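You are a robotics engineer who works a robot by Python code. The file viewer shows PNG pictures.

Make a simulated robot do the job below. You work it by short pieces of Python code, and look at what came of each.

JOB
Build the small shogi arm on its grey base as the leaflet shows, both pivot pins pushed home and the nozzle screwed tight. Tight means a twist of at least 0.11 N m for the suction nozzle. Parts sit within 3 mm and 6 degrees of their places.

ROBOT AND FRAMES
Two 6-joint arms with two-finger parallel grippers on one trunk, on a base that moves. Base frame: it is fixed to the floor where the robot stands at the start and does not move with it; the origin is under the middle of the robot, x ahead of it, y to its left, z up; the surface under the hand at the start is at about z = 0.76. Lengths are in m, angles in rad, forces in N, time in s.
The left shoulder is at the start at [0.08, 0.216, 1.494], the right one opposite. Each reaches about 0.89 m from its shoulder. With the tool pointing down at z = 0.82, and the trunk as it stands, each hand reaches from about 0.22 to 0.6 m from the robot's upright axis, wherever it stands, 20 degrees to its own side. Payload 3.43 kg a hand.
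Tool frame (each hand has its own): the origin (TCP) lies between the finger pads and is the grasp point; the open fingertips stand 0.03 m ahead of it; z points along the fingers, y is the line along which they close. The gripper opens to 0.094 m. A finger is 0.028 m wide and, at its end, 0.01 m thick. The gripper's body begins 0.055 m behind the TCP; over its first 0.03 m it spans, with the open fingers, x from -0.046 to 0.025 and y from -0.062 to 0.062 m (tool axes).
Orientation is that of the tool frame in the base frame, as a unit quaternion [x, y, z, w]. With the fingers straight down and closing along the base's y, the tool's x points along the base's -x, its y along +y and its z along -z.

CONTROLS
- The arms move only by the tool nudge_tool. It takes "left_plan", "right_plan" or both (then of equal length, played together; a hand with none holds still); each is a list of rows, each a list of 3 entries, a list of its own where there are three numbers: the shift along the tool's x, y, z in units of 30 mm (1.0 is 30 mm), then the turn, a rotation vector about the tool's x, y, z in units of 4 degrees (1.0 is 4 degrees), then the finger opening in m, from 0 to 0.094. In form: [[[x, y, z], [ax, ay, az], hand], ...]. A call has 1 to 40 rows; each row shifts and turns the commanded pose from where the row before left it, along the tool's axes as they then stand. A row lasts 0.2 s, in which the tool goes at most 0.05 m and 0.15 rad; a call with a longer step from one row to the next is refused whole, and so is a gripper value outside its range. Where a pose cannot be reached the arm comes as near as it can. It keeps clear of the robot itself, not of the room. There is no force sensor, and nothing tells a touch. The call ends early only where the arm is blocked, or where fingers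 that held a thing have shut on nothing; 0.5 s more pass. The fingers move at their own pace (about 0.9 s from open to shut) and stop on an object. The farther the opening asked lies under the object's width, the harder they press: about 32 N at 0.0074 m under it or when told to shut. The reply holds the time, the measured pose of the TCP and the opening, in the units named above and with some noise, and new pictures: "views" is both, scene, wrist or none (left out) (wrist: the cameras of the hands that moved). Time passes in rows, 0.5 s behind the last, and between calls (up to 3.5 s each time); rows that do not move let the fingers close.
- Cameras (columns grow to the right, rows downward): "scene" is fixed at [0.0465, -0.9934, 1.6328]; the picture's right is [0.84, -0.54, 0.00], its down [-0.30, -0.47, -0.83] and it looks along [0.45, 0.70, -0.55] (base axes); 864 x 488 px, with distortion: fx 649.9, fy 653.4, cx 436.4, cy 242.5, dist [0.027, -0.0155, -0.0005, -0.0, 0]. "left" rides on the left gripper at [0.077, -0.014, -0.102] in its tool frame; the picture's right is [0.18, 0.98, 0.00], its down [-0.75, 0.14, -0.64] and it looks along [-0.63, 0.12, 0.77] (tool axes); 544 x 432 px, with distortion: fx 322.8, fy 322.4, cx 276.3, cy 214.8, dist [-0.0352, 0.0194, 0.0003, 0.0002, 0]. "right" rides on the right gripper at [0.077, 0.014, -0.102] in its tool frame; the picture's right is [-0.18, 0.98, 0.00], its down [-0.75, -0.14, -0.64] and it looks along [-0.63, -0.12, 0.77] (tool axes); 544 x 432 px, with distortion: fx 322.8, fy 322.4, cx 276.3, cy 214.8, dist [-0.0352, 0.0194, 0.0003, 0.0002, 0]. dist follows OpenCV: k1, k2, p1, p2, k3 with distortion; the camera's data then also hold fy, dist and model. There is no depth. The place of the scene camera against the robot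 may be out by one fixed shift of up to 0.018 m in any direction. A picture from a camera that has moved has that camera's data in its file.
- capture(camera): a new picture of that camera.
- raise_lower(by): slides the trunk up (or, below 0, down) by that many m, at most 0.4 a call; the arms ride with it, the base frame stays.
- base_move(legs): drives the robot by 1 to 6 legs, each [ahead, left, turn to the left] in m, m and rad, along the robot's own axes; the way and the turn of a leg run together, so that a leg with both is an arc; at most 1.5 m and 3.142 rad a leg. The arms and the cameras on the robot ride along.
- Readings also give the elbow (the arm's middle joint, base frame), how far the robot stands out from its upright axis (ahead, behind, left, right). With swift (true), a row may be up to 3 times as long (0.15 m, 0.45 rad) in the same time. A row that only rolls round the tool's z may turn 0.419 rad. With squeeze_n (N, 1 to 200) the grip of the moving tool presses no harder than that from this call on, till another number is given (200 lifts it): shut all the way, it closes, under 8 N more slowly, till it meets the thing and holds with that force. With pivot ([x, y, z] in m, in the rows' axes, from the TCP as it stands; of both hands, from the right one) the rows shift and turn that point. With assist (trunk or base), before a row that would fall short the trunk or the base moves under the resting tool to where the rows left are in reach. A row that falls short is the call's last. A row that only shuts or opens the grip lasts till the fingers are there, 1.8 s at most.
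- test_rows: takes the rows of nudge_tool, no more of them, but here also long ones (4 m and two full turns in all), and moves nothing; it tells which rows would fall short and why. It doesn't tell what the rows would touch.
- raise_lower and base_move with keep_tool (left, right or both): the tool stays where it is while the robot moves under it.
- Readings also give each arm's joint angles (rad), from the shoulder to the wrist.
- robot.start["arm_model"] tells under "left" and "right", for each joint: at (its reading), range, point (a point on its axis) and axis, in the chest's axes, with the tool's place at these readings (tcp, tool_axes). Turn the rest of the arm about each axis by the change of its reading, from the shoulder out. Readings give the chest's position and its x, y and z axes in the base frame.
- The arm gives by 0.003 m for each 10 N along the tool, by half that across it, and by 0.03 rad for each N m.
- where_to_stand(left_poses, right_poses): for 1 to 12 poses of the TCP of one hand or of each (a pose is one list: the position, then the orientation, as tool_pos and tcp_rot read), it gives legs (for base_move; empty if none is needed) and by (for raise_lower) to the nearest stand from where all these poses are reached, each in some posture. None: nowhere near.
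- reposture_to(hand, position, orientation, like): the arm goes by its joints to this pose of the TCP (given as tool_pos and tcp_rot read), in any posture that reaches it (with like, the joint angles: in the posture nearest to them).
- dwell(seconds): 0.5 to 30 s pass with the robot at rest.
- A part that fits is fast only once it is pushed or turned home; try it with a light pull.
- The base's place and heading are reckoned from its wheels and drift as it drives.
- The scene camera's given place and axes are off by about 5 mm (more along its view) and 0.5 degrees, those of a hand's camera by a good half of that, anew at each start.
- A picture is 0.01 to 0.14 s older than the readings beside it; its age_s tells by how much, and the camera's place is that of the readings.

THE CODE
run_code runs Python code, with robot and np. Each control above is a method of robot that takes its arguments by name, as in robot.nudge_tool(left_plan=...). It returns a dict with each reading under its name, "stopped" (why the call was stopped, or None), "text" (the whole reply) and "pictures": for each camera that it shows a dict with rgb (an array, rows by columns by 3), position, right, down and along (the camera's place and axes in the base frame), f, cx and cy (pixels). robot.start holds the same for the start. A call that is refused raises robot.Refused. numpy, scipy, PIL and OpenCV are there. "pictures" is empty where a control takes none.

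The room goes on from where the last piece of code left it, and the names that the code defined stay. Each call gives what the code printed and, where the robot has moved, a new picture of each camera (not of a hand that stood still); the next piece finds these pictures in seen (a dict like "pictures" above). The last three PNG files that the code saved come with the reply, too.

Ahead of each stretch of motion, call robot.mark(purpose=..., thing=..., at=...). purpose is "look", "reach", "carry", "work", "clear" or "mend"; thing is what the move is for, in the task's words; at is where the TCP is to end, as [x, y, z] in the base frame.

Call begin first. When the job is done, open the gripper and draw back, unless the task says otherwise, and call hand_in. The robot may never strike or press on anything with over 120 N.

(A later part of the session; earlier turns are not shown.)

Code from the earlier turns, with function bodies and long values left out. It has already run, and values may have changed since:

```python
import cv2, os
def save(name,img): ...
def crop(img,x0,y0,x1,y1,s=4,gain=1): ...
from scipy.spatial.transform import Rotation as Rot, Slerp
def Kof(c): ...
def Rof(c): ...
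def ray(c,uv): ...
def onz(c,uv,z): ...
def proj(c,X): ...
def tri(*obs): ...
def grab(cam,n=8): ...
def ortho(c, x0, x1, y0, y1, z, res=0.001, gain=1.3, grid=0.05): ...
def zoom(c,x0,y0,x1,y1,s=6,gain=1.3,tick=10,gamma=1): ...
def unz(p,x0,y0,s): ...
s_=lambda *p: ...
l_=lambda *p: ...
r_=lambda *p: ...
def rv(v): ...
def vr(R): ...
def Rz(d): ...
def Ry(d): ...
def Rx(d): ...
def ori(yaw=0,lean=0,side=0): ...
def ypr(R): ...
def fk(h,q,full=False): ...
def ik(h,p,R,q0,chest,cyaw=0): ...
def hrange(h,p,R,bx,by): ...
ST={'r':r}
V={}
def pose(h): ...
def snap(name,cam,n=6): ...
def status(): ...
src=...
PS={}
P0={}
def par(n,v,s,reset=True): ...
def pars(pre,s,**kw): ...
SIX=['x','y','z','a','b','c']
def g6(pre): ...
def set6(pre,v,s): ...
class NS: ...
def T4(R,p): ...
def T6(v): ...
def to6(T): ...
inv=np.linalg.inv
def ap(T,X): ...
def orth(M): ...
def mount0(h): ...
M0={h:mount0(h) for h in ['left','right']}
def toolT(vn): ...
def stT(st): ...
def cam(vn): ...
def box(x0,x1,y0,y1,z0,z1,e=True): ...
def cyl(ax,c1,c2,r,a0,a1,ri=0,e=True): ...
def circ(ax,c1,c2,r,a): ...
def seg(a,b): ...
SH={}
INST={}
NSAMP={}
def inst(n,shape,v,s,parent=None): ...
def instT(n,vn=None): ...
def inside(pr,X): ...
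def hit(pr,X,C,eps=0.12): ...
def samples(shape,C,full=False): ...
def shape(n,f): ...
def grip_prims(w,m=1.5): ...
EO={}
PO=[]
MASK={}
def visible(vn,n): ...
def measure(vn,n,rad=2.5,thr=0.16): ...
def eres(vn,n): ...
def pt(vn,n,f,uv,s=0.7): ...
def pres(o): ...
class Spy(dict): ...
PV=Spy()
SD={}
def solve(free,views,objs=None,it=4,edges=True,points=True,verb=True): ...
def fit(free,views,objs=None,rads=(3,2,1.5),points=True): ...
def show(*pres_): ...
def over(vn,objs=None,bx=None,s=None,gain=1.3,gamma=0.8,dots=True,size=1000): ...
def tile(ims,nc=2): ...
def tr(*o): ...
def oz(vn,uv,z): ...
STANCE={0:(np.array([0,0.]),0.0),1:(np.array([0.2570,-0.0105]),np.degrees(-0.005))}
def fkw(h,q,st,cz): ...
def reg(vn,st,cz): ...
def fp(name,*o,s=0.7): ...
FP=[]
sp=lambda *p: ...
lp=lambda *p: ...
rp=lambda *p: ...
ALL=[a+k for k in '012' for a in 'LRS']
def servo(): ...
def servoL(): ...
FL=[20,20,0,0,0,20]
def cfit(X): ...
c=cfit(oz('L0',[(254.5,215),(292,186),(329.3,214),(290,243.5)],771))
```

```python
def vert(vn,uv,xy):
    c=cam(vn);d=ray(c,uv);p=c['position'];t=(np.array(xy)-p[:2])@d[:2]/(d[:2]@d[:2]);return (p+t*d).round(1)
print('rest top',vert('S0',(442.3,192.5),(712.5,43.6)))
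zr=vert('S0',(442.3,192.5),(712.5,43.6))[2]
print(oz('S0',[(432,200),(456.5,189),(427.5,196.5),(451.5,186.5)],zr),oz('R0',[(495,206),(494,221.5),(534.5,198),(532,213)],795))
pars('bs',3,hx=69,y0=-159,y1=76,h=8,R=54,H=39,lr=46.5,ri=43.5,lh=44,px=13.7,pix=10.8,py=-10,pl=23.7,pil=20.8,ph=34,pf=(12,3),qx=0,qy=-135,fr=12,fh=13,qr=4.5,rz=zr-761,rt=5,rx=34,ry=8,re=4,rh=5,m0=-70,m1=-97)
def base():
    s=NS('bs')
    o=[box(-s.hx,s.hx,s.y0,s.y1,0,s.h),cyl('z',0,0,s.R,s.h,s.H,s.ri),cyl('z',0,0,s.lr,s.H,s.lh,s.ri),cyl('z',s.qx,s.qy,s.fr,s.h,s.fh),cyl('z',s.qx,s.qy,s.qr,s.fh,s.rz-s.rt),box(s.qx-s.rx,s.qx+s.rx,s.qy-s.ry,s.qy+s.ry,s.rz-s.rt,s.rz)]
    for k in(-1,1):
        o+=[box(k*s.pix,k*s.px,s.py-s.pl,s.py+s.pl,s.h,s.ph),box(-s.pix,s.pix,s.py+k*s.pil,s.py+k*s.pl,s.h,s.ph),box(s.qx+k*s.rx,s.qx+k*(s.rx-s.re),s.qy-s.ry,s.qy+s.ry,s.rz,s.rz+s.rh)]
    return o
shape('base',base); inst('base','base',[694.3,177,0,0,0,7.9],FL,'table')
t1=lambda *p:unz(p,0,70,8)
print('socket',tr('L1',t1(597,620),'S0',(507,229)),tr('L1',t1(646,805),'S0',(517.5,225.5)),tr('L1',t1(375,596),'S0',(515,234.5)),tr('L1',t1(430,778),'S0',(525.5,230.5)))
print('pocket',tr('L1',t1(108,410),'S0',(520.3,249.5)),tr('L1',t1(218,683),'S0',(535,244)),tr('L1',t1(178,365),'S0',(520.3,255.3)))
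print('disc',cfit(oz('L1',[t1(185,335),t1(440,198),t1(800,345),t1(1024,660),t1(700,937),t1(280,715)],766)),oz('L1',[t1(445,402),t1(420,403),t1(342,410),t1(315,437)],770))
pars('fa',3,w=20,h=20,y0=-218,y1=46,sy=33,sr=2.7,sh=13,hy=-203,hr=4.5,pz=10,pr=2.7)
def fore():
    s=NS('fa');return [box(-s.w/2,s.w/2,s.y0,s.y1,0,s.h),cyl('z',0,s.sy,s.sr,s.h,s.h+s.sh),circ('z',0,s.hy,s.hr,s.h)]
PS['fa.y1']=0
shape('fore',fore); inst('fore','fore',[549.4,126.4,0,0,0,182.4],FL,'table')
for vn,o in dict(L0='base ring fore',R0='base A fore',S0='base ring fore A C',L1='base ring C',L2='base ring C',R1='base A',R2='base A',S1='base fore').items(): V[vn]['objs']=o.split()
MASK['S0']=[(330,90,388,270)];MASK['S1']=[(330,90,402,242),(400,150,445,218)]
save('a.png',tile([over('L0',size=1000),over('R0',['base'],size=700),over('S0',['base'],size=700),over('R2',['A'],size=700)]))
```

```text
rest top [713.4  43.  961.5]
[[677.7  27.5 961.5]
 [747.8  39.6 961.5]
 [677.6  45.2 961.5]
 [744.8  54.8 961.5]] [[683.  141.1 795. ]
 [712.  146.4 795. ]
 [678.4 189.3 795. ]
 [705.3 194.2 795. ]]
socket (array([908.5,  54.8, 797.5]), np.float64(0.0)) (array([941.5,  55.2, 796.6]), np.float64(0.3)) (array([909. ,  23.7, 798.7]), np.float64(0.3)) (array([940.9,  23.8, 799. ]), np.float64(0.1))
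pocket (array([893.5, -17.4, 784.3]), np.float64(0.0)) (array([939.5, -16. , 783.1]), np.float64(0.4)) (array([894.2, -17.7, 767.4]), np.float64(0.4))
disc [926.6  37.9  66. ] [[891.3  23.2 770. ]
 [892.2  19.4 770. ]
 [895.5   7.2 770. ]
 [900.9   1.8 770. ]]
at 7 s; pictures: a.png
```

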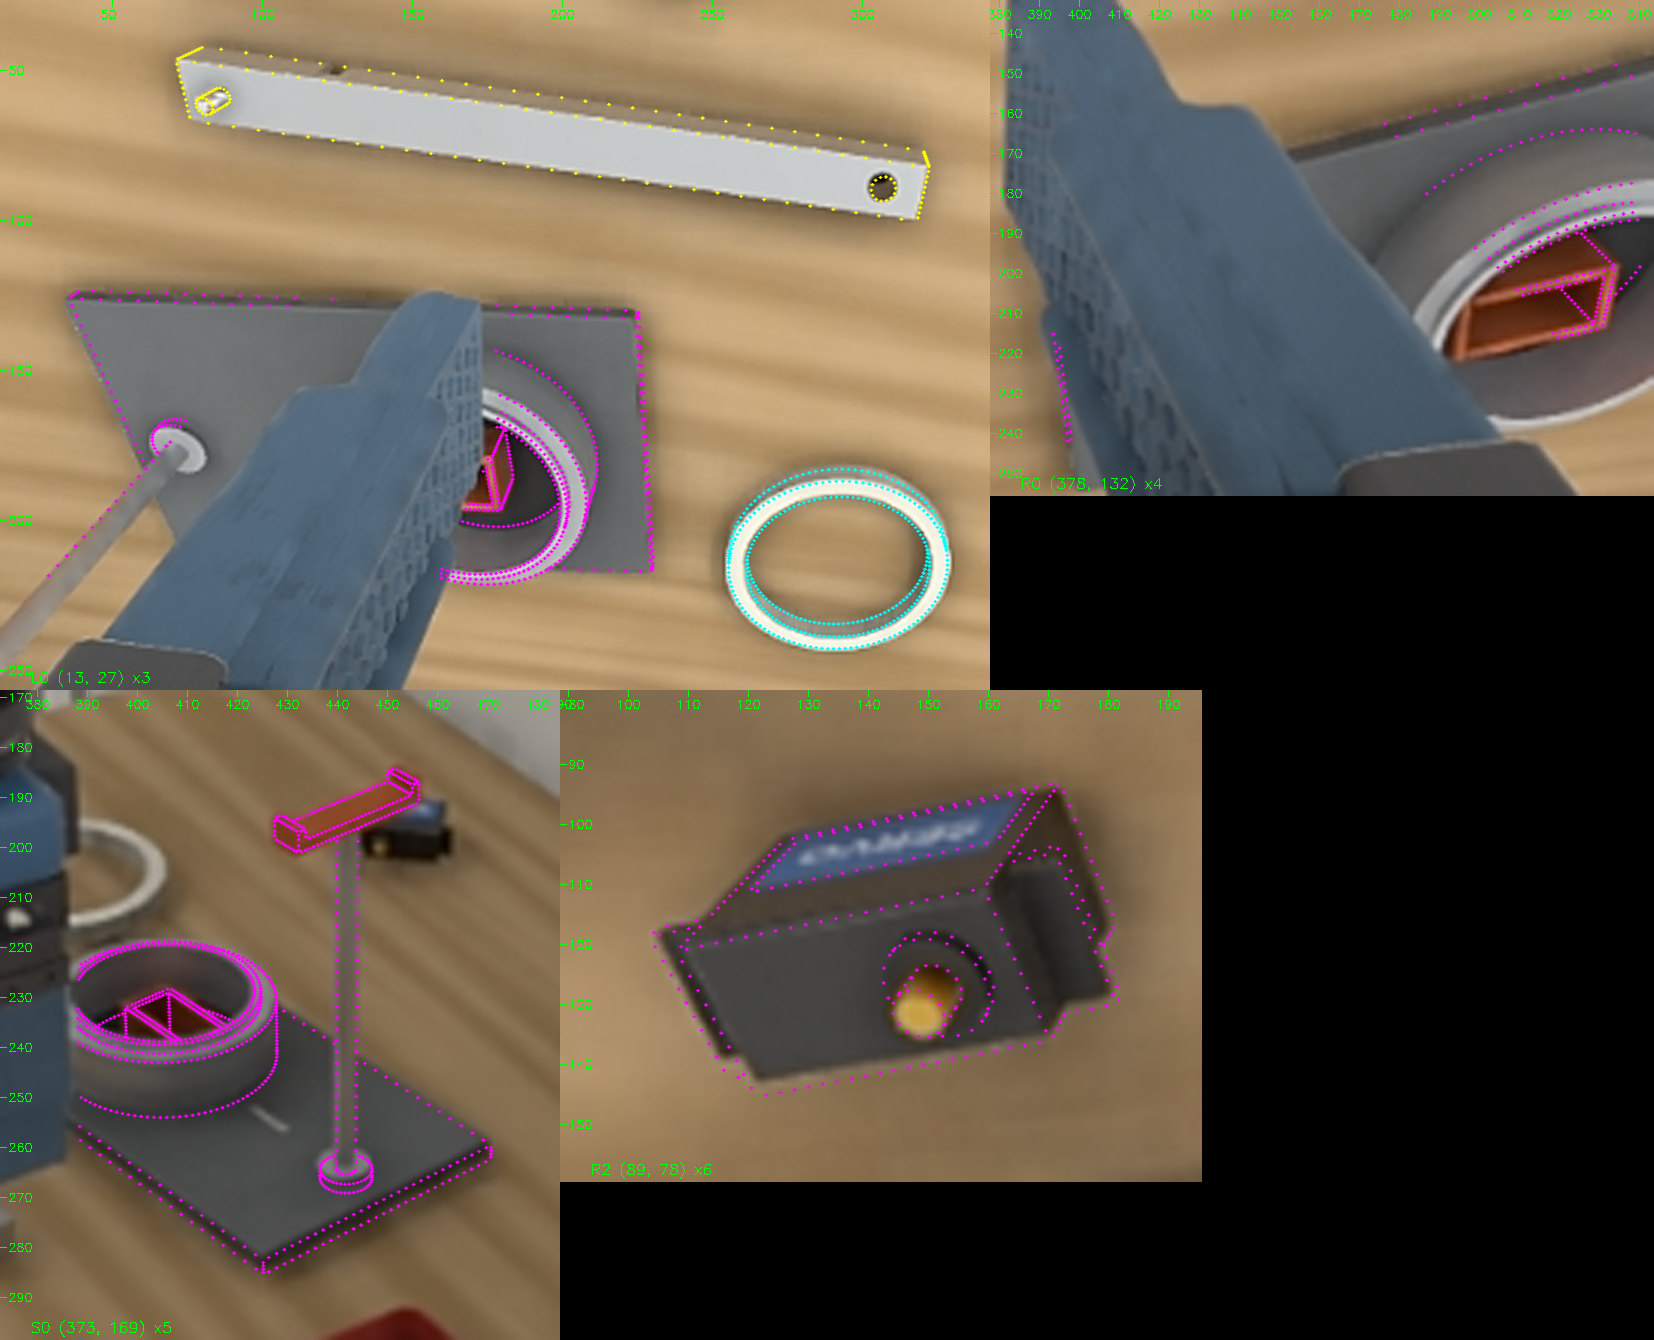

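```python
pars('tu',2,R=66,h=5,so=16,si=12.7,sh=36.5,sl=7,px0=18,px1=56,pxi=53.2,pxw=33,py=-9.5,pl=23.3,pil=20.5,pf=9,ph=22.5,hz=19,hr=2.8)
def turn():
    s=NS('tu')
    o=[cyl('z',0,0,s.R,0,s.h),box(-s.so,-s.si,-s.so,s.so,s.h,s.sh),box(s.px0,s.px1,s.py-s.pl,s.py+s.pl,s.h,s.pf),box(s.pxi,s.px1,s.py-s.pl,s.py+s.pl,s.pf,s.ph),circ('x',0,s.hz,s.hr,-s.so)]
    for k in(-1,1): o+=[box(-s.si,s.so,k*s.si,k*s.so,s.h,s.sh),box(s.si,s.so,k*s.sl,k*s.si,s.h,s.sh),box(s.pxw,s.pxi,s.py+k*s.pil,s.py+k*s.pl,s.pf,s.ph)]
    return o
shape('turn',turn); inst('turn','turn',[925.7,38.8,0,0,0,-89.5],FL,'table')
for vn in['L1','L2','S0']: V[vn]['objs'].append('turn')
PV['bs.fh']=P0['bs.fh']=15
fit(['A','C','ring','base','fore','turn','table'],ALL,rads=(3,2))
fit(FP+['A','C','ring','base','fore','turn','table','sv','rg','bs','tu','fa','mleft','mright','mscene','st0']+['v'+v for v in ALL],ALL,rads=(2.5,2,1.5,1.5))
show('A','C','ring','base','fore','turn','table','sv','rg','bs','tu','fa','mleft','mright','mscene','st0')
def intool(vn,uv,axis,val):
    c=cam(vn);Ti=inv(toolT(vn));o=ap(Ti,c['position']);d=Ti[:3,:3]@ray(c,uv);return (o+d*(val-o[axis])/d[axis]).round(1)
save('a.png',tile([over('L1',['turn'],size=700),over('L2',['turn'],size=700),over('L2',['C'],size=700),over('R2',['A'],size=700)]))
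save('b.png',tile([zoom(V['R0'],40,110,220,330,4,1.8,20),zoom(V['R0'],364,110,544,330,4,1.8,20),zoom(V['L0'],20,110,200,330,4,1.8,20),zoom(V['L0'],344,110,524,330,4,1.8,20)]))
```

```text
L0/base:497,0.37 L0/ring:340,0.74 L0/fore:178,0.34 R0/base:224,0.50 R0/A:281,0.43 R0/fore:103,0.36 S0/base:913,0.38 S0/ring:65,0.41 S0/fore:123,0.18 S0/A:287,0.65 S0/C:220,0.38 S0/turn:572,0.28 L1/base:79,0.30 L1/ring:219,0.53 L1/C:287,0.56 L1/turn:493,0.26 R1/base:174,0.45 R1/A:291,0.43 S1/base:697,0.37 S1/fore:186,0.19 L2/base:176,0.31 L2/ring:242,0.51 L2/C:284,0.59 L2/turn:123,0.40 R2/base:132,0.40 R2/A:291,0.50
L0/base:492,0.20 L0/ring:339,0.08 L0/fore:178,0.13 R0/base:220,0.18 R0/A:286,0.17 R0/fore:103,0.15 S0/base:931,0.21 S0/ring:60,0.18 S0/fore:122,0.16 S0/A:285,0.27 S0/C:207,0.31 S0/turn:552,0.27 L1/base:85,0.12 L1/ring:213,0.08 L1/C:287,0.16 L1/turn:490,0.14 R1/base:173,0.17 R1/A:291,0.30 S1/base:708,0.22 S1/fore:187,0.17 L2/base:177,0.14 L2/ring:241,0.08 L2/C:287,0.20 L2/turn:124,0.16 R2/base:132,0.24 R2/A:287,0.19
A x=707.79(2.32) y=-228.18(2.26) c=-1.29(0.31)
C x=925.43(2.48) y=307.47(2.45) c=47.99(0.37)
ring x=731.79(2.37) y=352.63(2.28)
base x=694.54(2.12) y=177.01(2.10) c=8.20(0.23)
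fore x=550.37(2.09) y=125.47(2.10) c=182.44(0.23)
turn x=926.15(2.27) y=39.15(2.34) c=-88.45(0.41)
table z=761.85(2.12)
sv T=19.24(0.15) L=39.81(0.21) H=34.31(0.24) t0=26.20(0.37) t1=26.91(0.30) TL=53.69(0.33) sy=10.12(0.15) br=5.91(0.12) bh=3.17(0.27) sr=2.65(0.12) sh=10.38(0.30) ly=16.20(0.17) l0=2.34(0.28) l1=20.68(0.27)
rg ro=55.91(0.20) ri=47.19(0.17) h=11.65(0.24)
bs hx=69.44(0.25) y0=-159.83(0.51) y1=75.37(0.30) h=9.75(0.24) R=53.68(0.20) H=38.13(0.29) lr=46.34(0.19) ri=43.47(0.18) lh=42.37(0.28) px=14.59(0.24) pix=10.22(0.28) py=-10.24(0.54) pl=24.11(0.57) pil=20.44(0.53) ph=33.61(0.30) pf=12.00(0.00) qx=-0.02(0.26) qy=-135.31(0.47) fr=11.96(0.10) fh=14.65(0.39) qr=4.93(0.10) rz=199.25(0.78) rt=7.35(0.61) rx=34.62(0.58) ry=7.77(0.40) re=2.83(0.83) rh=5.82(0.59) m0=-70.00(0.00) m1=-97.00(0.00)
tu R=66.00(0.25) h=5.01(0.31) so=16.24(0.13) si=12.30(0.18) sh=35.93(0.34) sl=7.17(0.29) px0=16.68(0.35) px1=56.15(0.35) pxi=53.09(0.38) pxw=30.84(0.54) py=-10.20(0.33) pl=23.17(0.23) pil=20.64(0.27) pf=12.57(0.47) ph=22.09(0.39) hz=19.85(0.58) hr=0.35(0.35)
fa w=20.14(0.22) h=18.09(0.39) y0=-217.67(0.89) y1=46.00(0.00) sy=33.45(0.30) sr=2.03(0.14) sh=14.07(0.58) hy=-202.92(0.89) hr=5.13(0.29) pz=10.00(0.00) pr=2.70(0.00)
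mleft x=-0.14(2.16) y=-0.01(2.12) z=1.64(2.05) a=0.08(0.10) b=-0.04(0.16) c=-0.04(0.18)
mright x=-0.84(2.13) y=-0.75(2.07) z=-0.81(2.03) a=-0.20(0.10) b=-0.11(0.17) c=-0.00(0.18)
mscene x=-1.73(5.10) y=-11.64(2.76) z=6.79(4.71) a=0.27(0.07) b=-0.27(0.19) c=-0.41(0.13)
st0 x=0.74(0.97) y=-1.03(1.11) c=-0.07(0.09)
at 7 s; pictures: a.png, b.png
```

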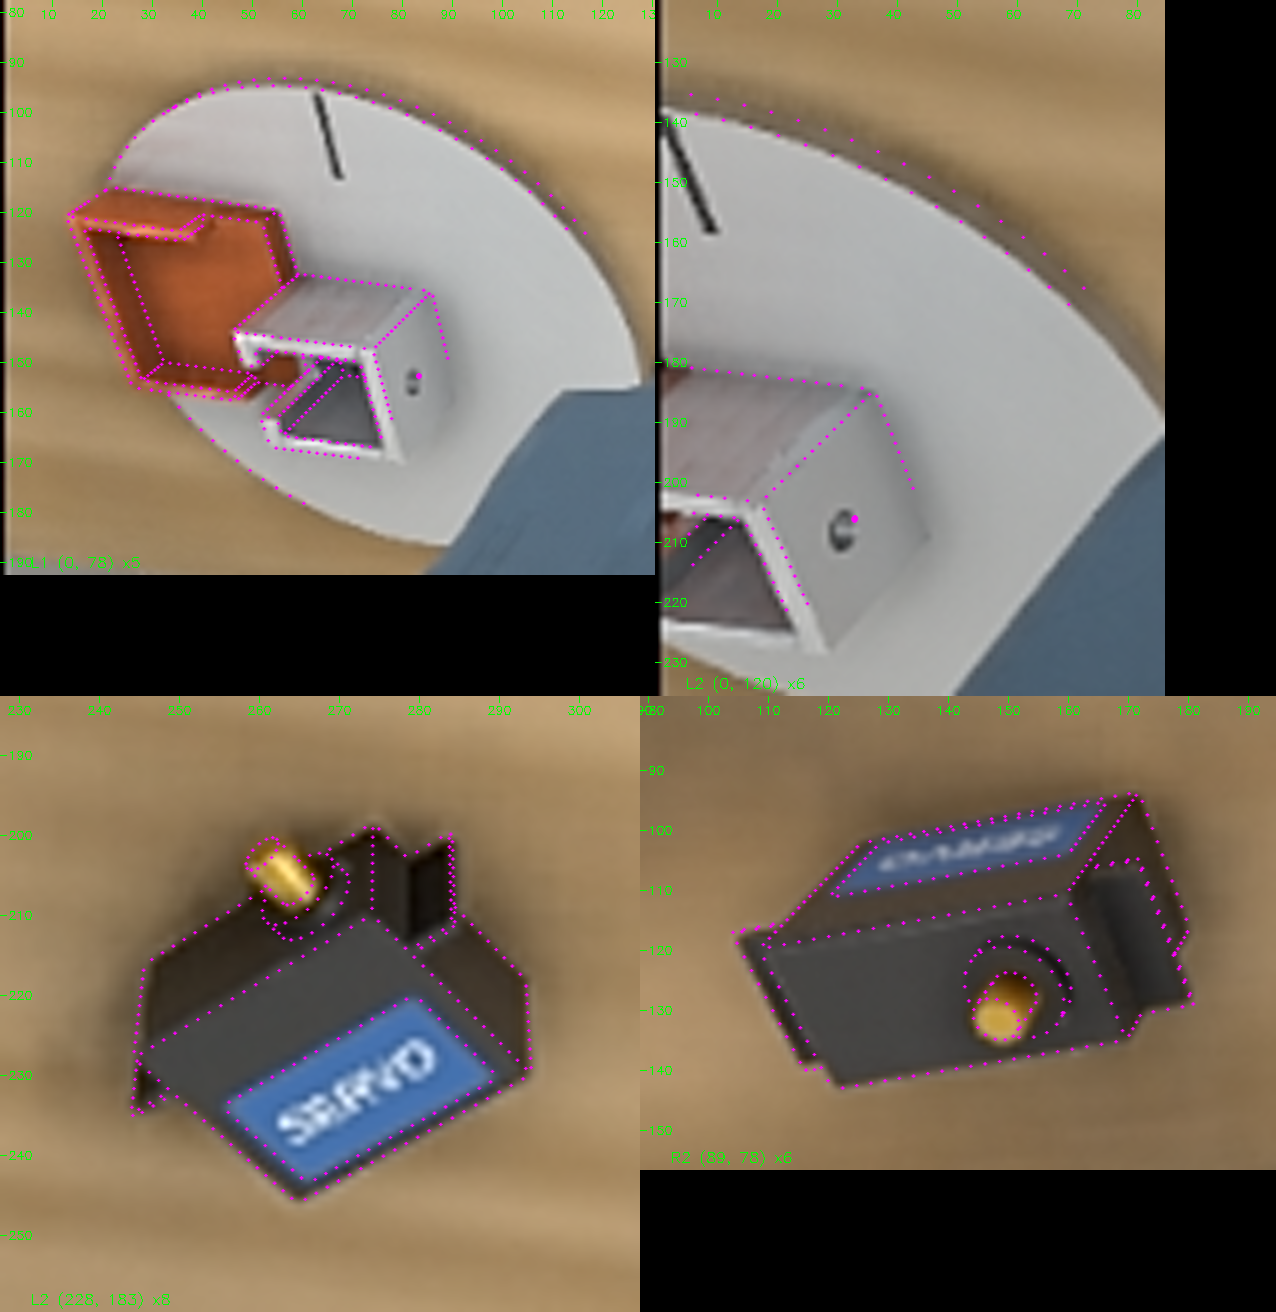

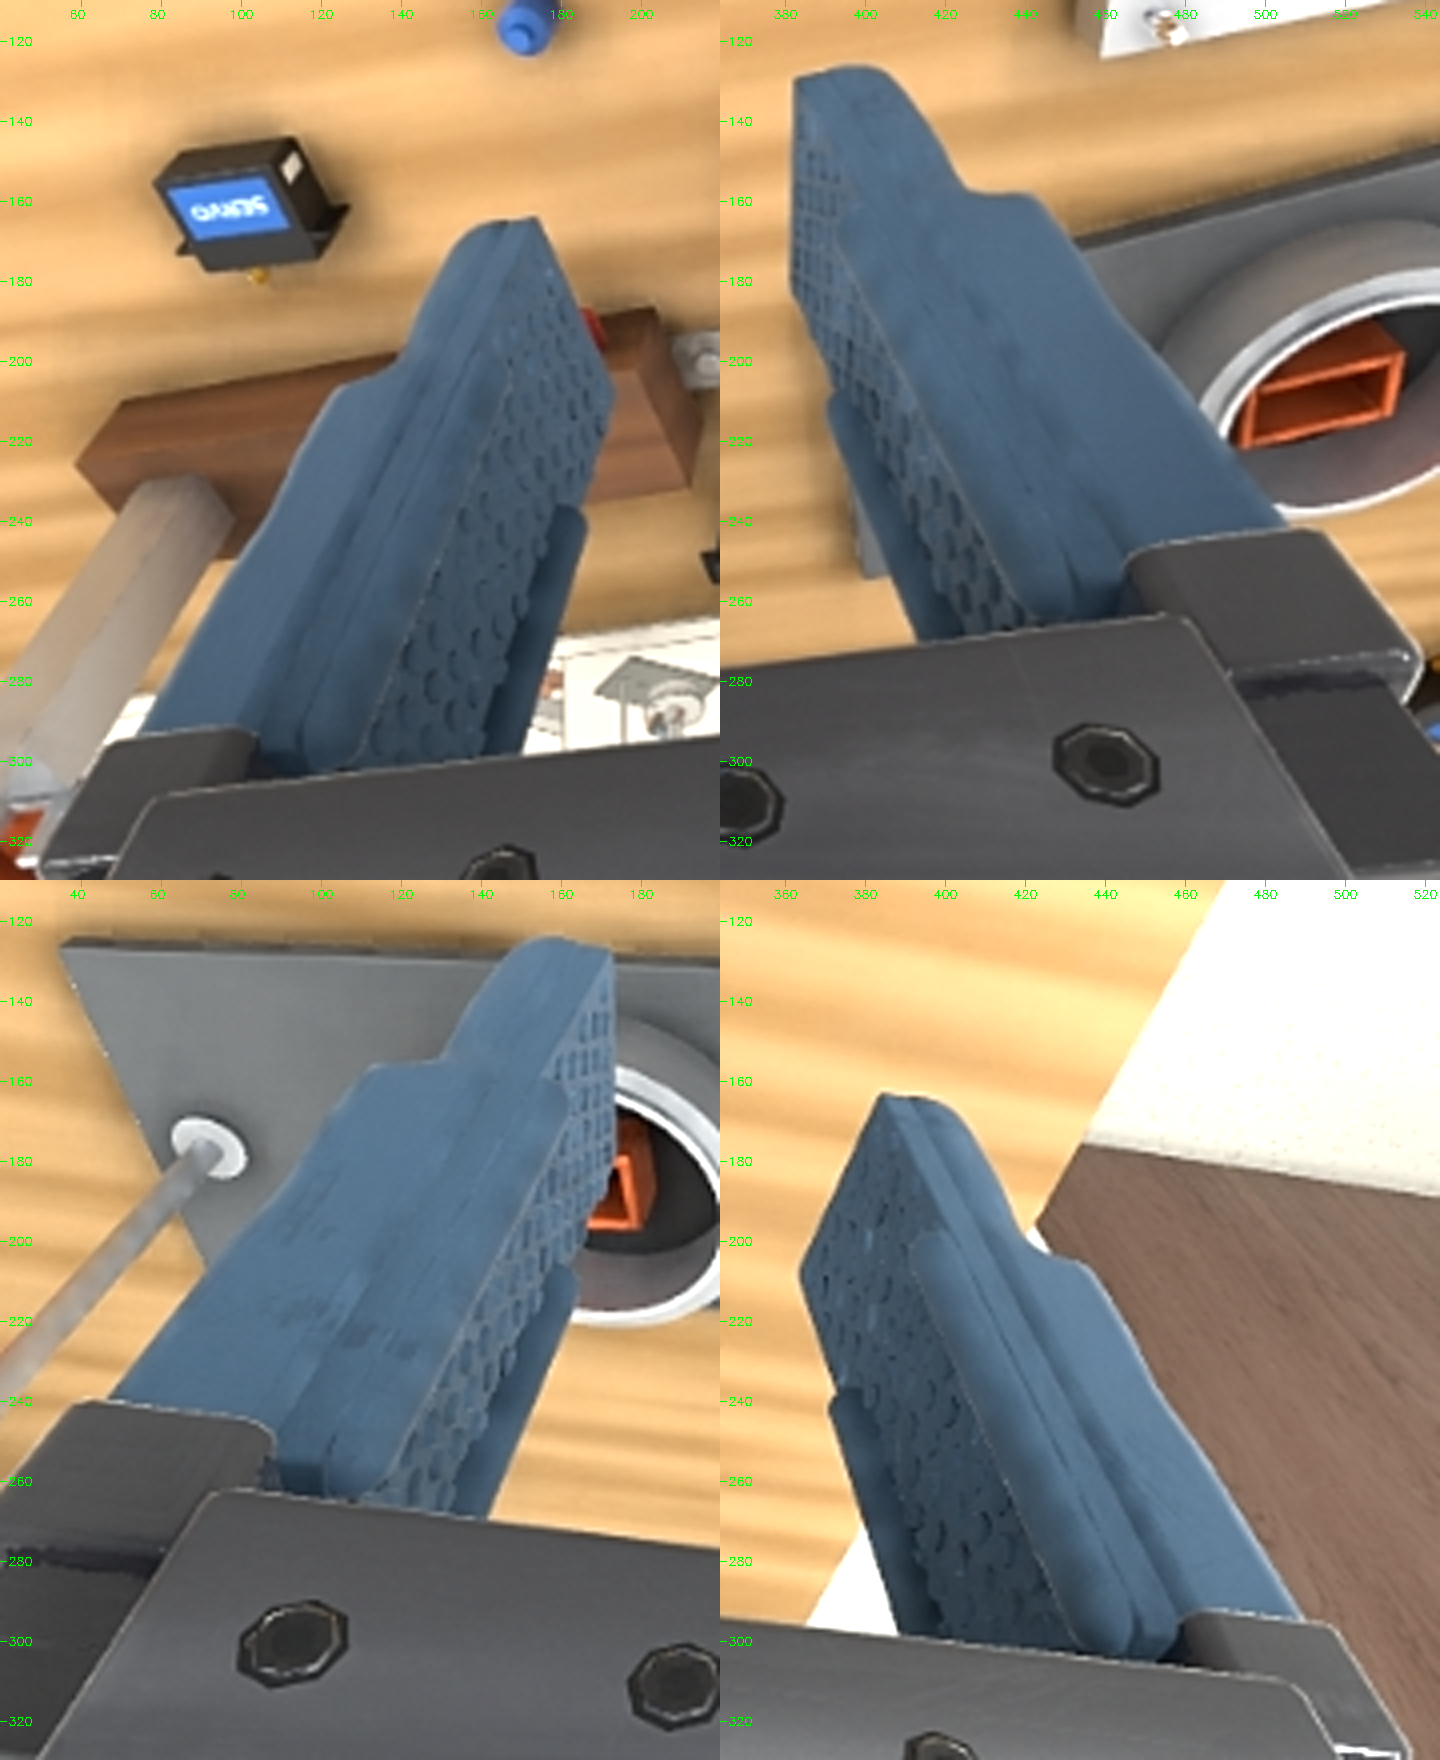

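```python
for vn,pts_ in dict(R0=[(174,164),(193.3,209.5),(382,129),(381,181.5)],L0=[(172.7,126.8),(174,179.5),(384.5,163),(363.5,208)]).items():
    print(vn,[intool(vn,p,2,30).tolist() for p in pts_])
print([intool('R0',p,0,14).tolist() for p in [(382,129),(404,127),(424,157),(442,158),(465,193),(505,241),(466,248),(515,242),(393,166)]])
# --- motion helpers (mm) ---
CMD={h:V[h[0].upper()+'2']['Tfk'].copy() for h in['left','right']}; CMD['left'][2,3]=932.0
WID={'left':0.094,'right':0.094}; NOW={'st':1,'k':2}
def chestz(): return 1.4945-0.826-ST['r']['trunk travel left (down, up)'][0]
def chest(): return np.r_[STANCE[NOW['st']][0],chestz()]
def mkpath(h,wps,v=200,wv=0.62,blend=30,n=None,vend=None):
    """wps: list of (pos mm, R, width). Smooth path, one pose per row."""
    Ps=[CMD[h][:3,3]];Rs=[CMD[h][:3,:3]];Ws=[WID[h]]
    for w in wps:
        Ps.append(np.array(w[0],float));Rs.append(w[1] if len(w)>1 and w[1] is not None else Rs[-1]);Ws.append(w[2] if len(w)>2 and w[2] is not None else Ws[-1])
    dts=[]
    for i,w in enumerate(wps):
        a=vr(Rs[i].T@Rs[i+1]); dts.append(max(np.linalg.norm(Ps[i+1]-Ps[i])/(w[3] if len(w)>3 else v),np.linalg.norm(a)/wv,0.02))
    ts=np.r_[0,np.cumsum(dts)]; sl=Slerp(ts,Rot.from_matrix(Rs)); Ps=np.array(Ps); b=min(blend/100,ts[-1])
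    n=n or max(1,int(np.ceil((ts[-1]+b)/0.2))); out=[]
    for t in np.linspace(-b/2,ts[-1]+b/2,n+1)[1:]:
        tt=np.clip(t+np.linspace(-b/2,b/2,21),0,ts[-1])
        out.append((T4(sl(tt).mean().as_matrix(),[np.interp(tt,ts,Ps[:,k]).mean() for k in range(3)]),float(np.interp(tt,ts,Ws).mean())))
    return out
def rows(h,path):
    T=CMD[h];o=[]
    for Tn,w in path:
        D=inv(T)@Tn; a=vr(D[:3,:3]); a[np.abs(a)<1e-7]=0
        o.append([(D[:3,3]/30).tolist(),(np.degrees(a)/4).tolist(),float(np.clip(round(w,5),0,0.094))]);T=Tn
    return o
def qnow(h): return np.array(ST['r'][h+'_joint angles'])
def hand_pts(h,w):
    o=[]
    def bx(x0,x1,y0,y1,z0,z1,d=6):
        g=np.stack(np.meshgrid(*[np.linspace(a,b,int(abs(b-a)/d)+2) for a,b in((x0,x1),(y0,y1),(z0,z1))],indexing='ij'),-1)
        m=np.ones(g.shape[:3],bool);m[1:-1,1:-1,1:-1]=False;return g[m]
    a=w*500;s=1 if h=='right' else -1
    f=np.concatenate([bx(-14,14,k*a,k*(a+10),5,30,3) for k in(-1,1)]+[bx(-16,16,k*a,k*(a+15),-55,7,4) for k in(-1,1)])
    b=np.concatenate([bx(-46,25,-62,62,-105,-55),bx(-40,40,-40,40,-245,-105,10),ap(M0[h],bx(-18,18,-16,16,-30,2)),bx(35,85,14*s-6,14*s+6,-130,-110)])
    return f,b
def sdist(pr,X):
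    d=np.full(len(X),1e9)
    for p in pr:
        if p[0]=='b': q=np.maximum(p[1]-X,X-p[2])
        elif p[0]=='c':
            Y=X[:,p[1]];c1,c2,r,a0,a1,ri=p[2];rr=np.hypot(Y[:,0]-c1,Y[:,1]-c2);q=np.c_[np.maximum(rr-r,ri-rr if ri>0 else -1e9),np.maximum(a0-Y[:,2],Y[:,2]-a1)]
        else: continue
        d=np.minimum(d,np.linalg.norm(np.maximum(q,0),axis=1)+np.minimum(q.max(1),0))
    return d
OBST={'table':(np.eye(4),[box(410,1010,-900,520,700,761.5)]),'wall':(np.eye(4),[box(1015,1100,-2000,2000,0,2500)]),'leaf':(T4(Ry(22),[758,0,762]),[box(0,4,-580,-168,0,290)]),'tray':(np.eye(4),[box(545,680,-168,-65,760,792)]),
 'rack':(np.eye(4),[box(585,660,-455,-243,760,795),box(615,650,-372,-340,795,845),box(614,650,-442,-408,795,935),box(640,692,-460,-408,900,925)])}
WORLD=['base','A','C','ring','fore','turn']; HELD={}
def check(h,path,skip=(),cz=None):
    q=qnow(h);ch=chest();mm=9;best={};worst=None;dq=0
    if cz: ch[2]=cz
    obs=dict(OBST);obs.update({n:(instT(n),SH[INST[n][0]]()) for n in WORLD})
    o='left' if h=='right' else 'right'; obs['other']=(CMD[o],[box(-46,25,-62,62,-245,30),box(25,105,-35,35,-135,-85)])
    C=Rz(STANCE[NOW['st']][1])
    for i,(T,w) in enumerate(path):
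        q1,e,mg=ik(h,T[:3,3]/1000,T[:3,:3],q,ch,STANCE[NOW['st']][1]); dq=max(dq,np.abs(q1-q).max()); q=q1
        if e>1e-3: print('  IK fails row',i,e)
        if mg.min()<mm: mm=mg.min();worst=(i,int(mg.argmin())+1)
        pts=(fk(h,q,True)[2]@C.T+ch)*1000; f,b=hand_pts(h,w if h not in HELD else ST['r'][h+'_width'])
        sets={'fing':(ap(T,f),0),'body':(ap(T,b),0),'arm':(np.r_[np.linspace(pts[1],pts[3],10),np.linspace(pts[3],pts[4],5),np.linspace(pts[4],pts[5],12)],52)}
        if h in HELD: sets['load']=(ap(T@HELD[h][1],samples(HELD[h][0],np.array([500,400,300.]))),0)
        for k,(X,r) in sets.items():
            for n,(To,pr) in obs.items():
                if n in skip: continue
                d=sdist(pr,ap(inv(To),X)).min()-r
                if d<best.get((k,n),(30,0))[0]: best[(k,n)]=(round(float(d),1),i)
    print(h,len(path),'rows; joint margin %.2f at (row,j)'%mm,worst,'dq %.2f'%dq,'q',q.round(2),'near:',best)
def go(left=None,right=None,**kw):
    ps={h:p for h,p in(('left',left),('right',right)) if p}; n=max(len(p) for p in ps.values())
    for h in ps: ps[h]=ps[h]+[ps[h][-1]]*(n-len(ps[h]))
    r=robot.nudge_tool(**{h+'_plan':rows(h,p) for h,p in ps.items()},**kw); ST['r']=r
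    for h,p in ps.items(): CMD[h]=p[-1][0].copy();WID[h]=p[-1][1]
    if r['stopped']: print('STOPPED',r['text'])
    for h in ps: dev(h)
def dev(h):
    r=ST['r'];p,R=fkw(h,qnow(h),NOW['st'],chestz());p2,R2=pose(h)
    print('t',r['t'],h,'cmd',CMD[h][:3,3].round(1),ypr(CMD[h][:3,:3]).round(1),'fk-cmd',(p*1000-CMD[h][:3,3]).round(1),np.degrees(vr(R@CMD[h][:3,:3].T)).round(2),'rd-cmd',(p2*1000-CMD[h][:3,3]).round(1),np.degrees(vr(R2@CMD[h][:3,:3].T)).round(2),'w',r[h+'_width'],'cz %.4f'%chestz())
def shots(L='',R='',S=''):
    NOW['k']+=1;k=str(NOW['k']); import io,contextlib
    for a,cm,o in(('L','left',L),('R','right',R),('S','scene',S)):
        snap(a+k,cm,5)
        with contextlib.redirect_stdout(io.StringIO()): reg(a+k,NOW['st'],chestz())
        V[a+k]['objs']=o.split()
    print('shots',k); return 'L'+k,'R'+k,'S'+k
pr_=mkpath('right',[([707.8,-228,858],ori(-91.3),0.05)]); check('right',pr_)
pl_=mkpath('left',[([731,402,850],ori(-45),0.04)],n=len(pr_)); check('left',pl_)
print(robot.test_rows(right_plan=rows('right',pr_))['text'])
```

```text
R0 [[8.7, -49.3, 30.0], [-19.5, -49.9, 30.0], [8.8, 47.4, 30.0], [-19.5, 47.4, 30.0]]
L0 [[9.2, -47.1, 30.0], [-18.5, -47.0, 30.0], [9.0, 49.8, 30.0], [-18.4, 49.6, 30.0]]
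[[14.0, 44.8, 20.1], [14.0, 53.2, 18.7], [14.0, 52.9, -4.9], [14.0, 58.0, -7.2], [14.0, 57.0, -26.9], [14.0, 57.9, -46.8], [14.0, 48.5, -47.5], [14.0, 59.8, -47.5], [14.0, 41.7, -7.5]]
right 15 rows; joint margin 0.03 at (row,j) (0, 6) dq 0.10 q [-0.    0.05  0.    1.76 -0.   -1.81  1.59] near: {}
left 15 rows; joint margin 0.02 at (row,j) (0, 6) dq 0.09 q [ 0.47  0.24  0.    1.5   0.   -1.73 -1.25] near: {}
every row is in reach
at 7 s; pictures: scene
```

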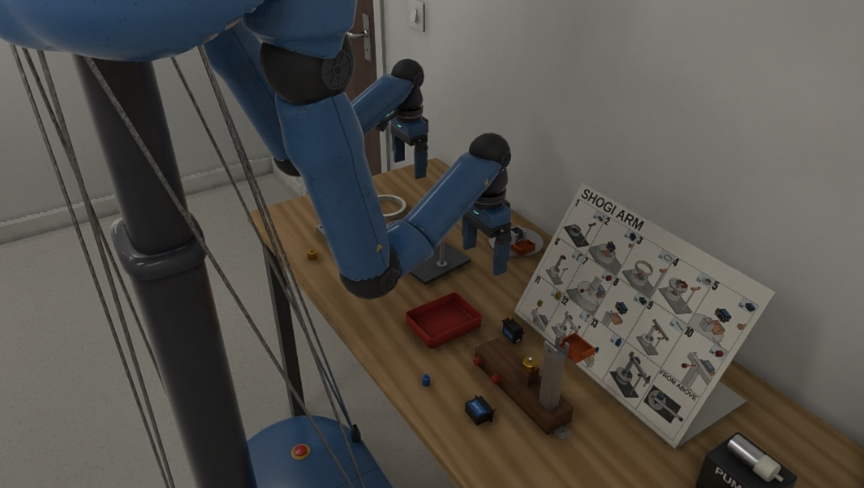

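```python
b_=lambda *p:unz(p,240,10,5)
for a,b in [((382,129),b_(520,1142)),((381,181.5),b_(593,1128))]:
    X,e=tr('R0',a,'S0',b); print(ap(inv(toolT('R0')),X).round(1),e)
pr_=mkpath('right',[([707.8,-228,852],ori(-91.3),0.046)],n=15); check('right',pr_)
pl_=mkpath('left',[([782,352.6,845],ori(-90),0.036)],n=len(pr_)); check('left',pl_)
robot.mark(purpose='reach',thing='base servo',at=[0.708,-0.228,0.852])
go(pl_,pr_)
shots('ring base','A','base fore')
save('a.png',tile([over('L3',size=900),over('R3',size=700)]))
```

```text
[11.8 46.4 26.6] 2.6
[-17.8  47.1  30.3] 3.2
right 15 rows; joint margin 0.03 at (row,j) (0, 6) dq 0.10 q [-0.    0.05  0.    1.74 -0.   -1.79  1.59] near: {('fing', 'A'): (25.6, 14)}
left 15 rows; joint margin 0.03 at (row,j) (0, 6) dq 0.13 q [ 0.33  0.32  0.    1.36  0.   -1.68 -1.89] near: {}
t 10.0 left cmd [782.  352.6 845. ] [-90.  -0.   0.] fk-cmd [0.2 0.5 1.6] [-0.08 -0.11 -0.08] rd-cmd [ 0.3 -0.7  0.6] [-0.16 -0.   -0.08] w 0.0371 cz 1.3845
t 10.0 right cmd [ 707.8 -228.   852. ] [-91.3  -0.    0. ] fk-cmd [-0.5 -0.8 -1.5] [-0.11  0.16 -0.22] rd-cmd [ 0.6 -0.8 -1.3] [-0.16  0.   -0.16] w 0.047 cz 1.3845
shots 3
at 10 s; pictures: scene, right, left, a.png
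```

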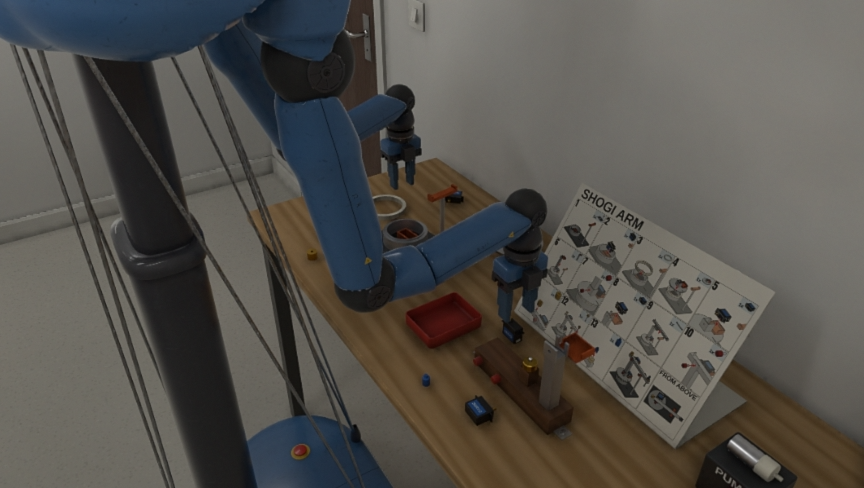

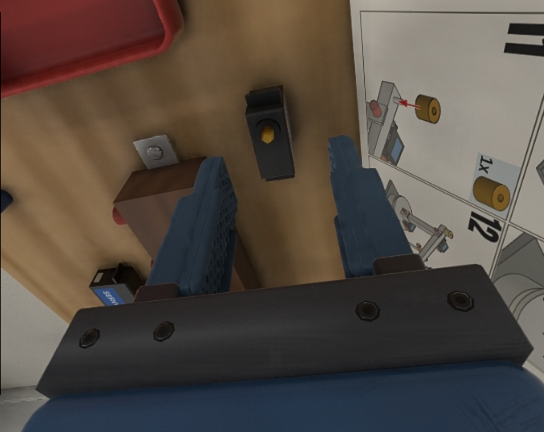

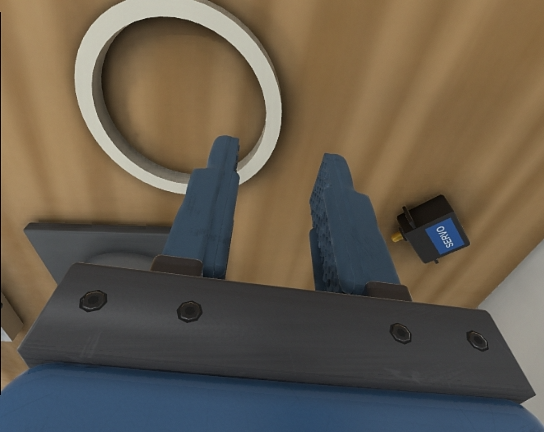

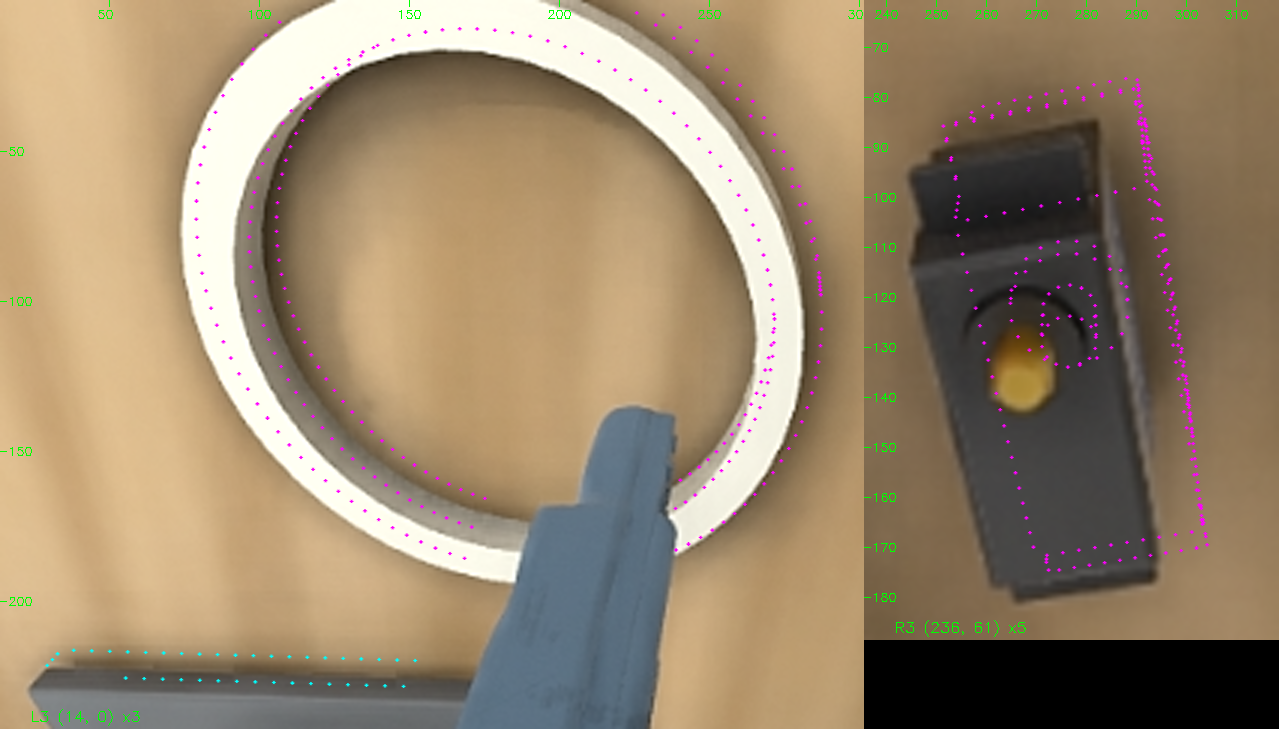

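```python
shape('none',lambda:[])
pars('fg',1,x=(13.8,0.5),z=(28,3),dy=(0,0.5))
for h in['left','right']: inst('tool'+h,'none',[0]*6,[0]*6,(h,np.eye(4)))
def tips(vn,pts_):
    w=V[vn]['w']*500
    for p,(sx,sy) in zip(pts_,[(1,-1),(-1,-1),(1,1),(-1,1)]):
        if p is not None: pt(vn,'tool'+V[vn]['cam'],lambda sx=sx,sy=sy:[sx*PV['fg.x'],sy*(w+PV['fg.dy']),PV['fg.z']],p,0.7)
tips('R0',[(174,164),(193.3,209.5),(382,129),(381,181.5)]);tips('L0',[(172.7,126.8),(174,179.5),(384.5,163),(363.5,208)])
pt('R3',None,'pA0',(267,137.5));pt('R3',None,'pA2',(245.8,114));pt('R3',None,'pA4',(294,177));pt('L3',None,'pnl',(23.3,229.3))
ALL+=['L3','R3','S3']; V['L3']['objs'].append('C')
CAL=['fg','mleft','mright','mscene','st0']; OB=['A','C','ring','base','fore','turn','table','sv','rg','bs','tu','fa']
vs=lambda L:['v'+v for v in L]
solve(FP+OB+CAL+vs(ALL),ALL,it=2)
PV['tu.hz']=P0['tu.hz']=22;PV['tu.hr']=2.6;PS['tu.hr']=0.2;PV['sv.t1']=28.5;PS['sv.t1']=PS['sv.t0']=0.5
fit(FP+OB+CAL+vs(ALL),ALL,rads=(3,2,1.5))
show(*OB,*CAL,'vL3','vR3')
save('a.png',tile([over('L3',size=1000),over('R3',size=700)]))
save('b.png',tile([zoom(V['R3'],180,120,390,230,5,1.8),zoom(V['L3'],180,120,390,230,5,1.8)],1))
```

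```text
L0/base:523,0.18 L0/ring:339,0.09 L0/fore:179,0.12 R0/base:312,0.20 R0/A:243,0.19 R0/fore:103,0.15 S0/base:930,0.20 S0/ring:32,0.24 S0/fore:122,0.17 S0/A:244,0.27 S0/C:179,0.38 S0/turn:549,0.28 L1/base:85,0.14 L1/ring:214,0.08 L1/C:246,0.15 L1/turn:525,0.14 R1/base:173,0.16 R1/A:247,0.27 S1/base:708,0.22 S1/fore:187,0.17 L2/base:177,0.14 L2/ring:241,0.09 L2/C:247,0.15 L2/turn:174,0.16 R2/base:132,0.22 R2/A:248,0.17 L3/ring:261,0.09 L3/base:41,0.18 L3/C:176,0.17 R3/A:244,0.26 S3/base:888,0.25 S3/fore:54,0.51
A x=703.62(0.39) y=-227.36(0.45) c=-1.87(0.18)
C x=921.59(0.50) y=306.53(0.44) c=47.70(0.27)
ring x=728.45(0.42) y=352.05(0.37)
base x=691.05(0.35) y=176.80(0.31) c=8.09(0.09)
fore x=547.16(0.42) y=125.69(0.42) c=182.38(0.09)
turn x=921.81(0.47) y=38.90(0.47) c=-88.48(0.33)
table z=762.30(1.66)
sv T=19.45(0.10) L=39.64(0.15) H=34.11(0.18) t0=26.00(0.50) t1=28.50(0.50) TL=52.66(0.77) sy=10.11(0.12) br=5.86(0.09) bh=3.05(0.22) sr=2.77(0.09) sh=10.09(0.28) ly=16.08(0.14) l0=2.50(0.20) l1=20.64(0.20)
rg ro=55.76(0.10) ri=47.11(0.08) h=11.67(0.16)
bs hx=69.22(0.14) y0=-159.46(0.23) y1=74.42(0.19) h=9.82(0.19) R=53.53(0.11) H=38.07(0.24) lr=46.15(0.12) ri=43.31(0.11) lh=42.36(0.23) px=14.65(0.22) pix=10.08(0.23) py=-10.18(0.46) pl=23.92(0.49) pil=20.38(0.44) ph=33.57(0.25) pf=12.00(0.00) qx=-0.00(0.21) qy=-135.05(0.23) fr=11.90(0.08) fh=14.72(0.32) qr=4.87(0.09) rz=198.76(0.50) rt=7.33(0.45) rx=34.39(0.45) ry=7.76(0.30) re=2.69(0.65) rh=5.84(0.45) m0=-70.00(0.00) m1=-97.00(0.00)
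tu R=65.79(0.17) h=4.95(0.29) so=16.16(0.11) si=12.28(0.16) sh=35.81(0.29) sl=7.14(0.28) px0=16.63(0.34) px1=56.06(0.31) pxi=53.12(0.34) pxw=30.08(0.45) py=-10.11(0.32) pl=23.16(0.21) pil=20.66(0.25) pf=12.46(0.46) ph=21.82(0.37) hz=23.16(0.52) hr=2.92(0.17)
fa w=20.06(0.20) h=18.26(0.37) y0=-216.96(0.48) y1=46.00(0.00) sy=33.57(0.29) sr=1.99(0.14) sh=14.00(0.57) hy=-202.25(0.54) hr=5.12(0.29) pz=10.00(0.00) pr=2.70(0.00)
fg x=13.64(0.14) z=27.46(1.66) dy=0.38(0.22)
mleft x=-0.40(0.27) y=-2.49(1.08) z=-0.20(1.31) a=0.10(0.07) b=-0.07(0.08) c=0.04(0.06)
mright x=-0.56(0.31) y=-3.56(1.08) z=-2.63(1.30) a=-0.12(0.09) b=-0.19(0.09) c=0.06(0.07)
mscene x=-6.15(1.88) y=-10.25(2.25) z=8.72(2.28) a=0.29(0.07) b=-0.22(0.07) c=-0.33(0.06)
st0 x=1.21(0.60) y=-0.69(0.60) c=-0.05(0.08)
vL3 x=0.30(0.39) y=-0.58(0.41) z=-0.38(0.29) a=0.00(0.07) b=0.03(0.07) c=-0.02(0.06)
vR3 x=0.43(0.42) y=0.35(0.40) z=-0.35(0.41) a=0.02(0.08) b=-0.03(0.08) c=0.03(0.08)
at 10 s; pictures: a.png, b.png
```

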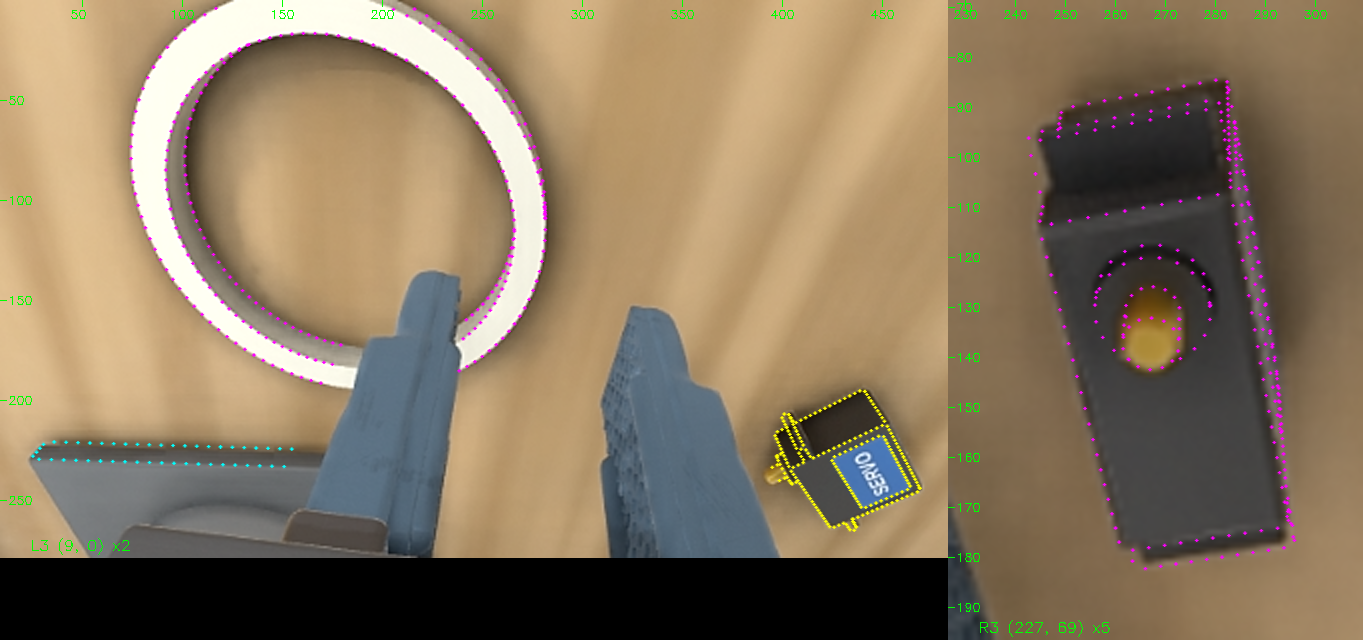

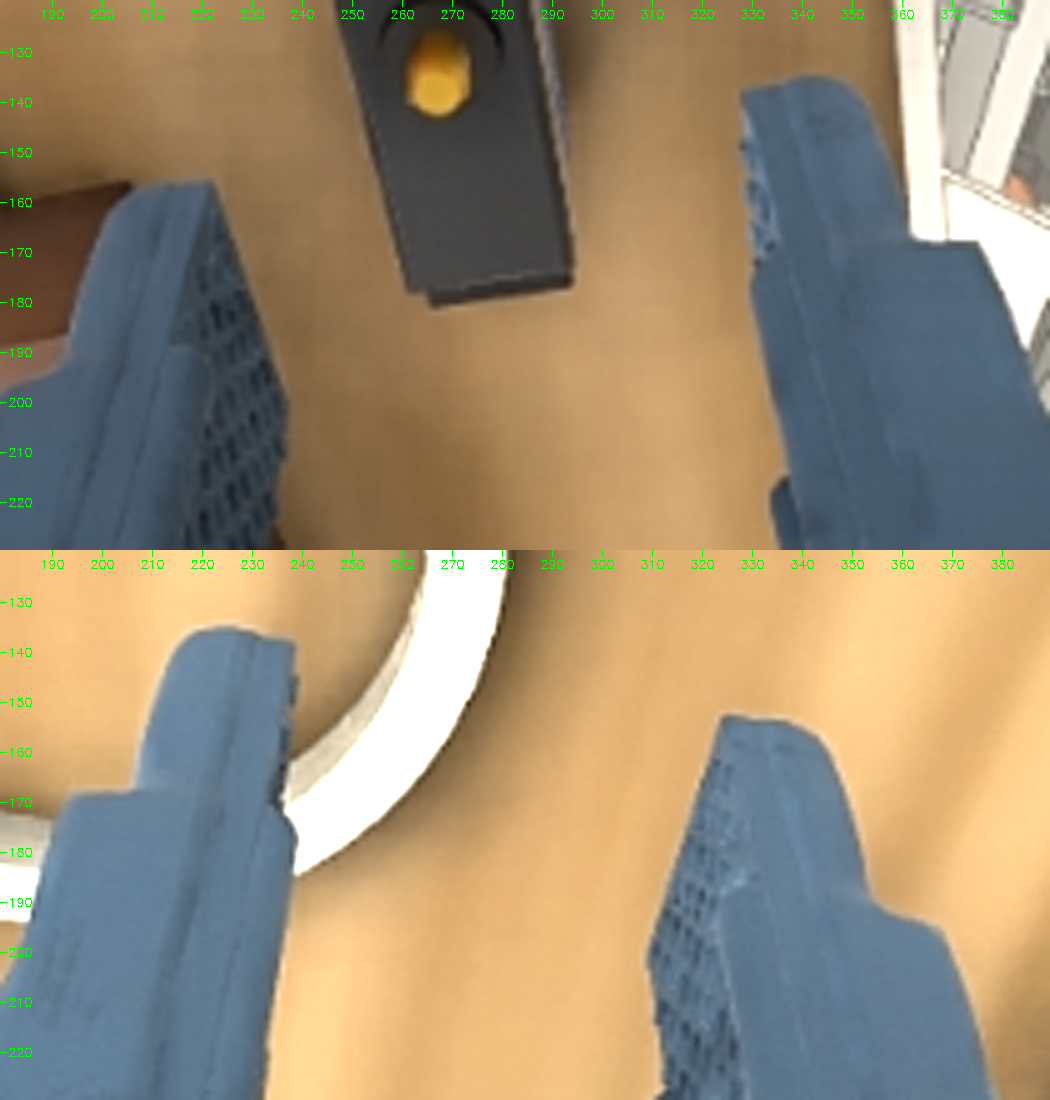

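```python
tips('R3',[(222,156),(237.5,201),(327.8,137.5),None]);tips('L3',[(238.3,137.5),None,(324,152.3),(308.7,201.5)])
def lastv(h): return h[0].upper()+str(NOW['k'])
OFF={}
def setoff(h):
    T=toolT(lastv(h)); OFF[h]=(CMD[h][:3,3]-T[:3,3],CMD[h][:3,:3]@T[:3,:3].T)
def aim(h,p,R,*a): return (np.array(p,float)+OFF[h][0],OFF[h][1]@R)+tuple(a)
def grip(h,w,**kw): go(**{h:[(CMD[h].copy(),w)]},**kw)
def mark(pu,th,p): robot.mark(purpose=pu,thing=th,at=[round(float(a)/1000,4) for a in (p[-1][0][:3,3] if isinstance(p,list) and isinstance(p[0],tuple) else p)])
setoff('right'); print(OFF)
p=mkpath('right',[aim('right',[703.6,-227.4,840],ori(-91.8)),aim('right',[703.6,-227.4,816.3],ori(-91.8))],v=70); check('right',p)
mark('reach','base servo',p); go(right=p)
shots('','A',''); fit(vs(['R4']),['R4']); show('vR4'); print(to6(inv(toolT('R4'))@instT('A')))
save('a.png',over('R4',size=800))
```

```text
{'right': (array([0.1049, 0.4244, 1.8753]), array([[ 1.    , -0.0034, -0.0022],
       [ 0.0034,  1.    , -0.0016],
       [ 0.0022,  0.0016,  1.    ]]))}
right 4 rows; joint margin 0.23 at (row,j) (0, 6) dq 0.04 q [-0.    0.03  0.    1.66  0.   -1.68  1.6 ] near: {('fing', 'rack'): (10.8, 2), ('fing', 'A'): (13.1, 3), ('fing', 'table'): (26.6, 3), ('fing', 'leaf'): (29.2, 3)}
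t 11.3 right cmd [ 703.7 -227.   818.2] [-91.6  -0.1   0.1] fk-cmd [ 0.4  0.8 -1.3] [-0.21  0.17  0.21] rd-cmd [ 1.8  1.5 -1.7] [-0.25  0.13  0.15] w 0.047 cz 1.3845
shots 4
R4/A:285,0.37
vR4 x=-0.11(0.07) y=0.13(0.18) z=-0.05(0.31) a=0.00(0.08) b=-0.01(0.07) c=0.03(0.07)
[ -1.209   -0.3363  54.5193 179.964   -0.1121 -90.5113]
at 11 s; pictures: scene, right, a.png
```

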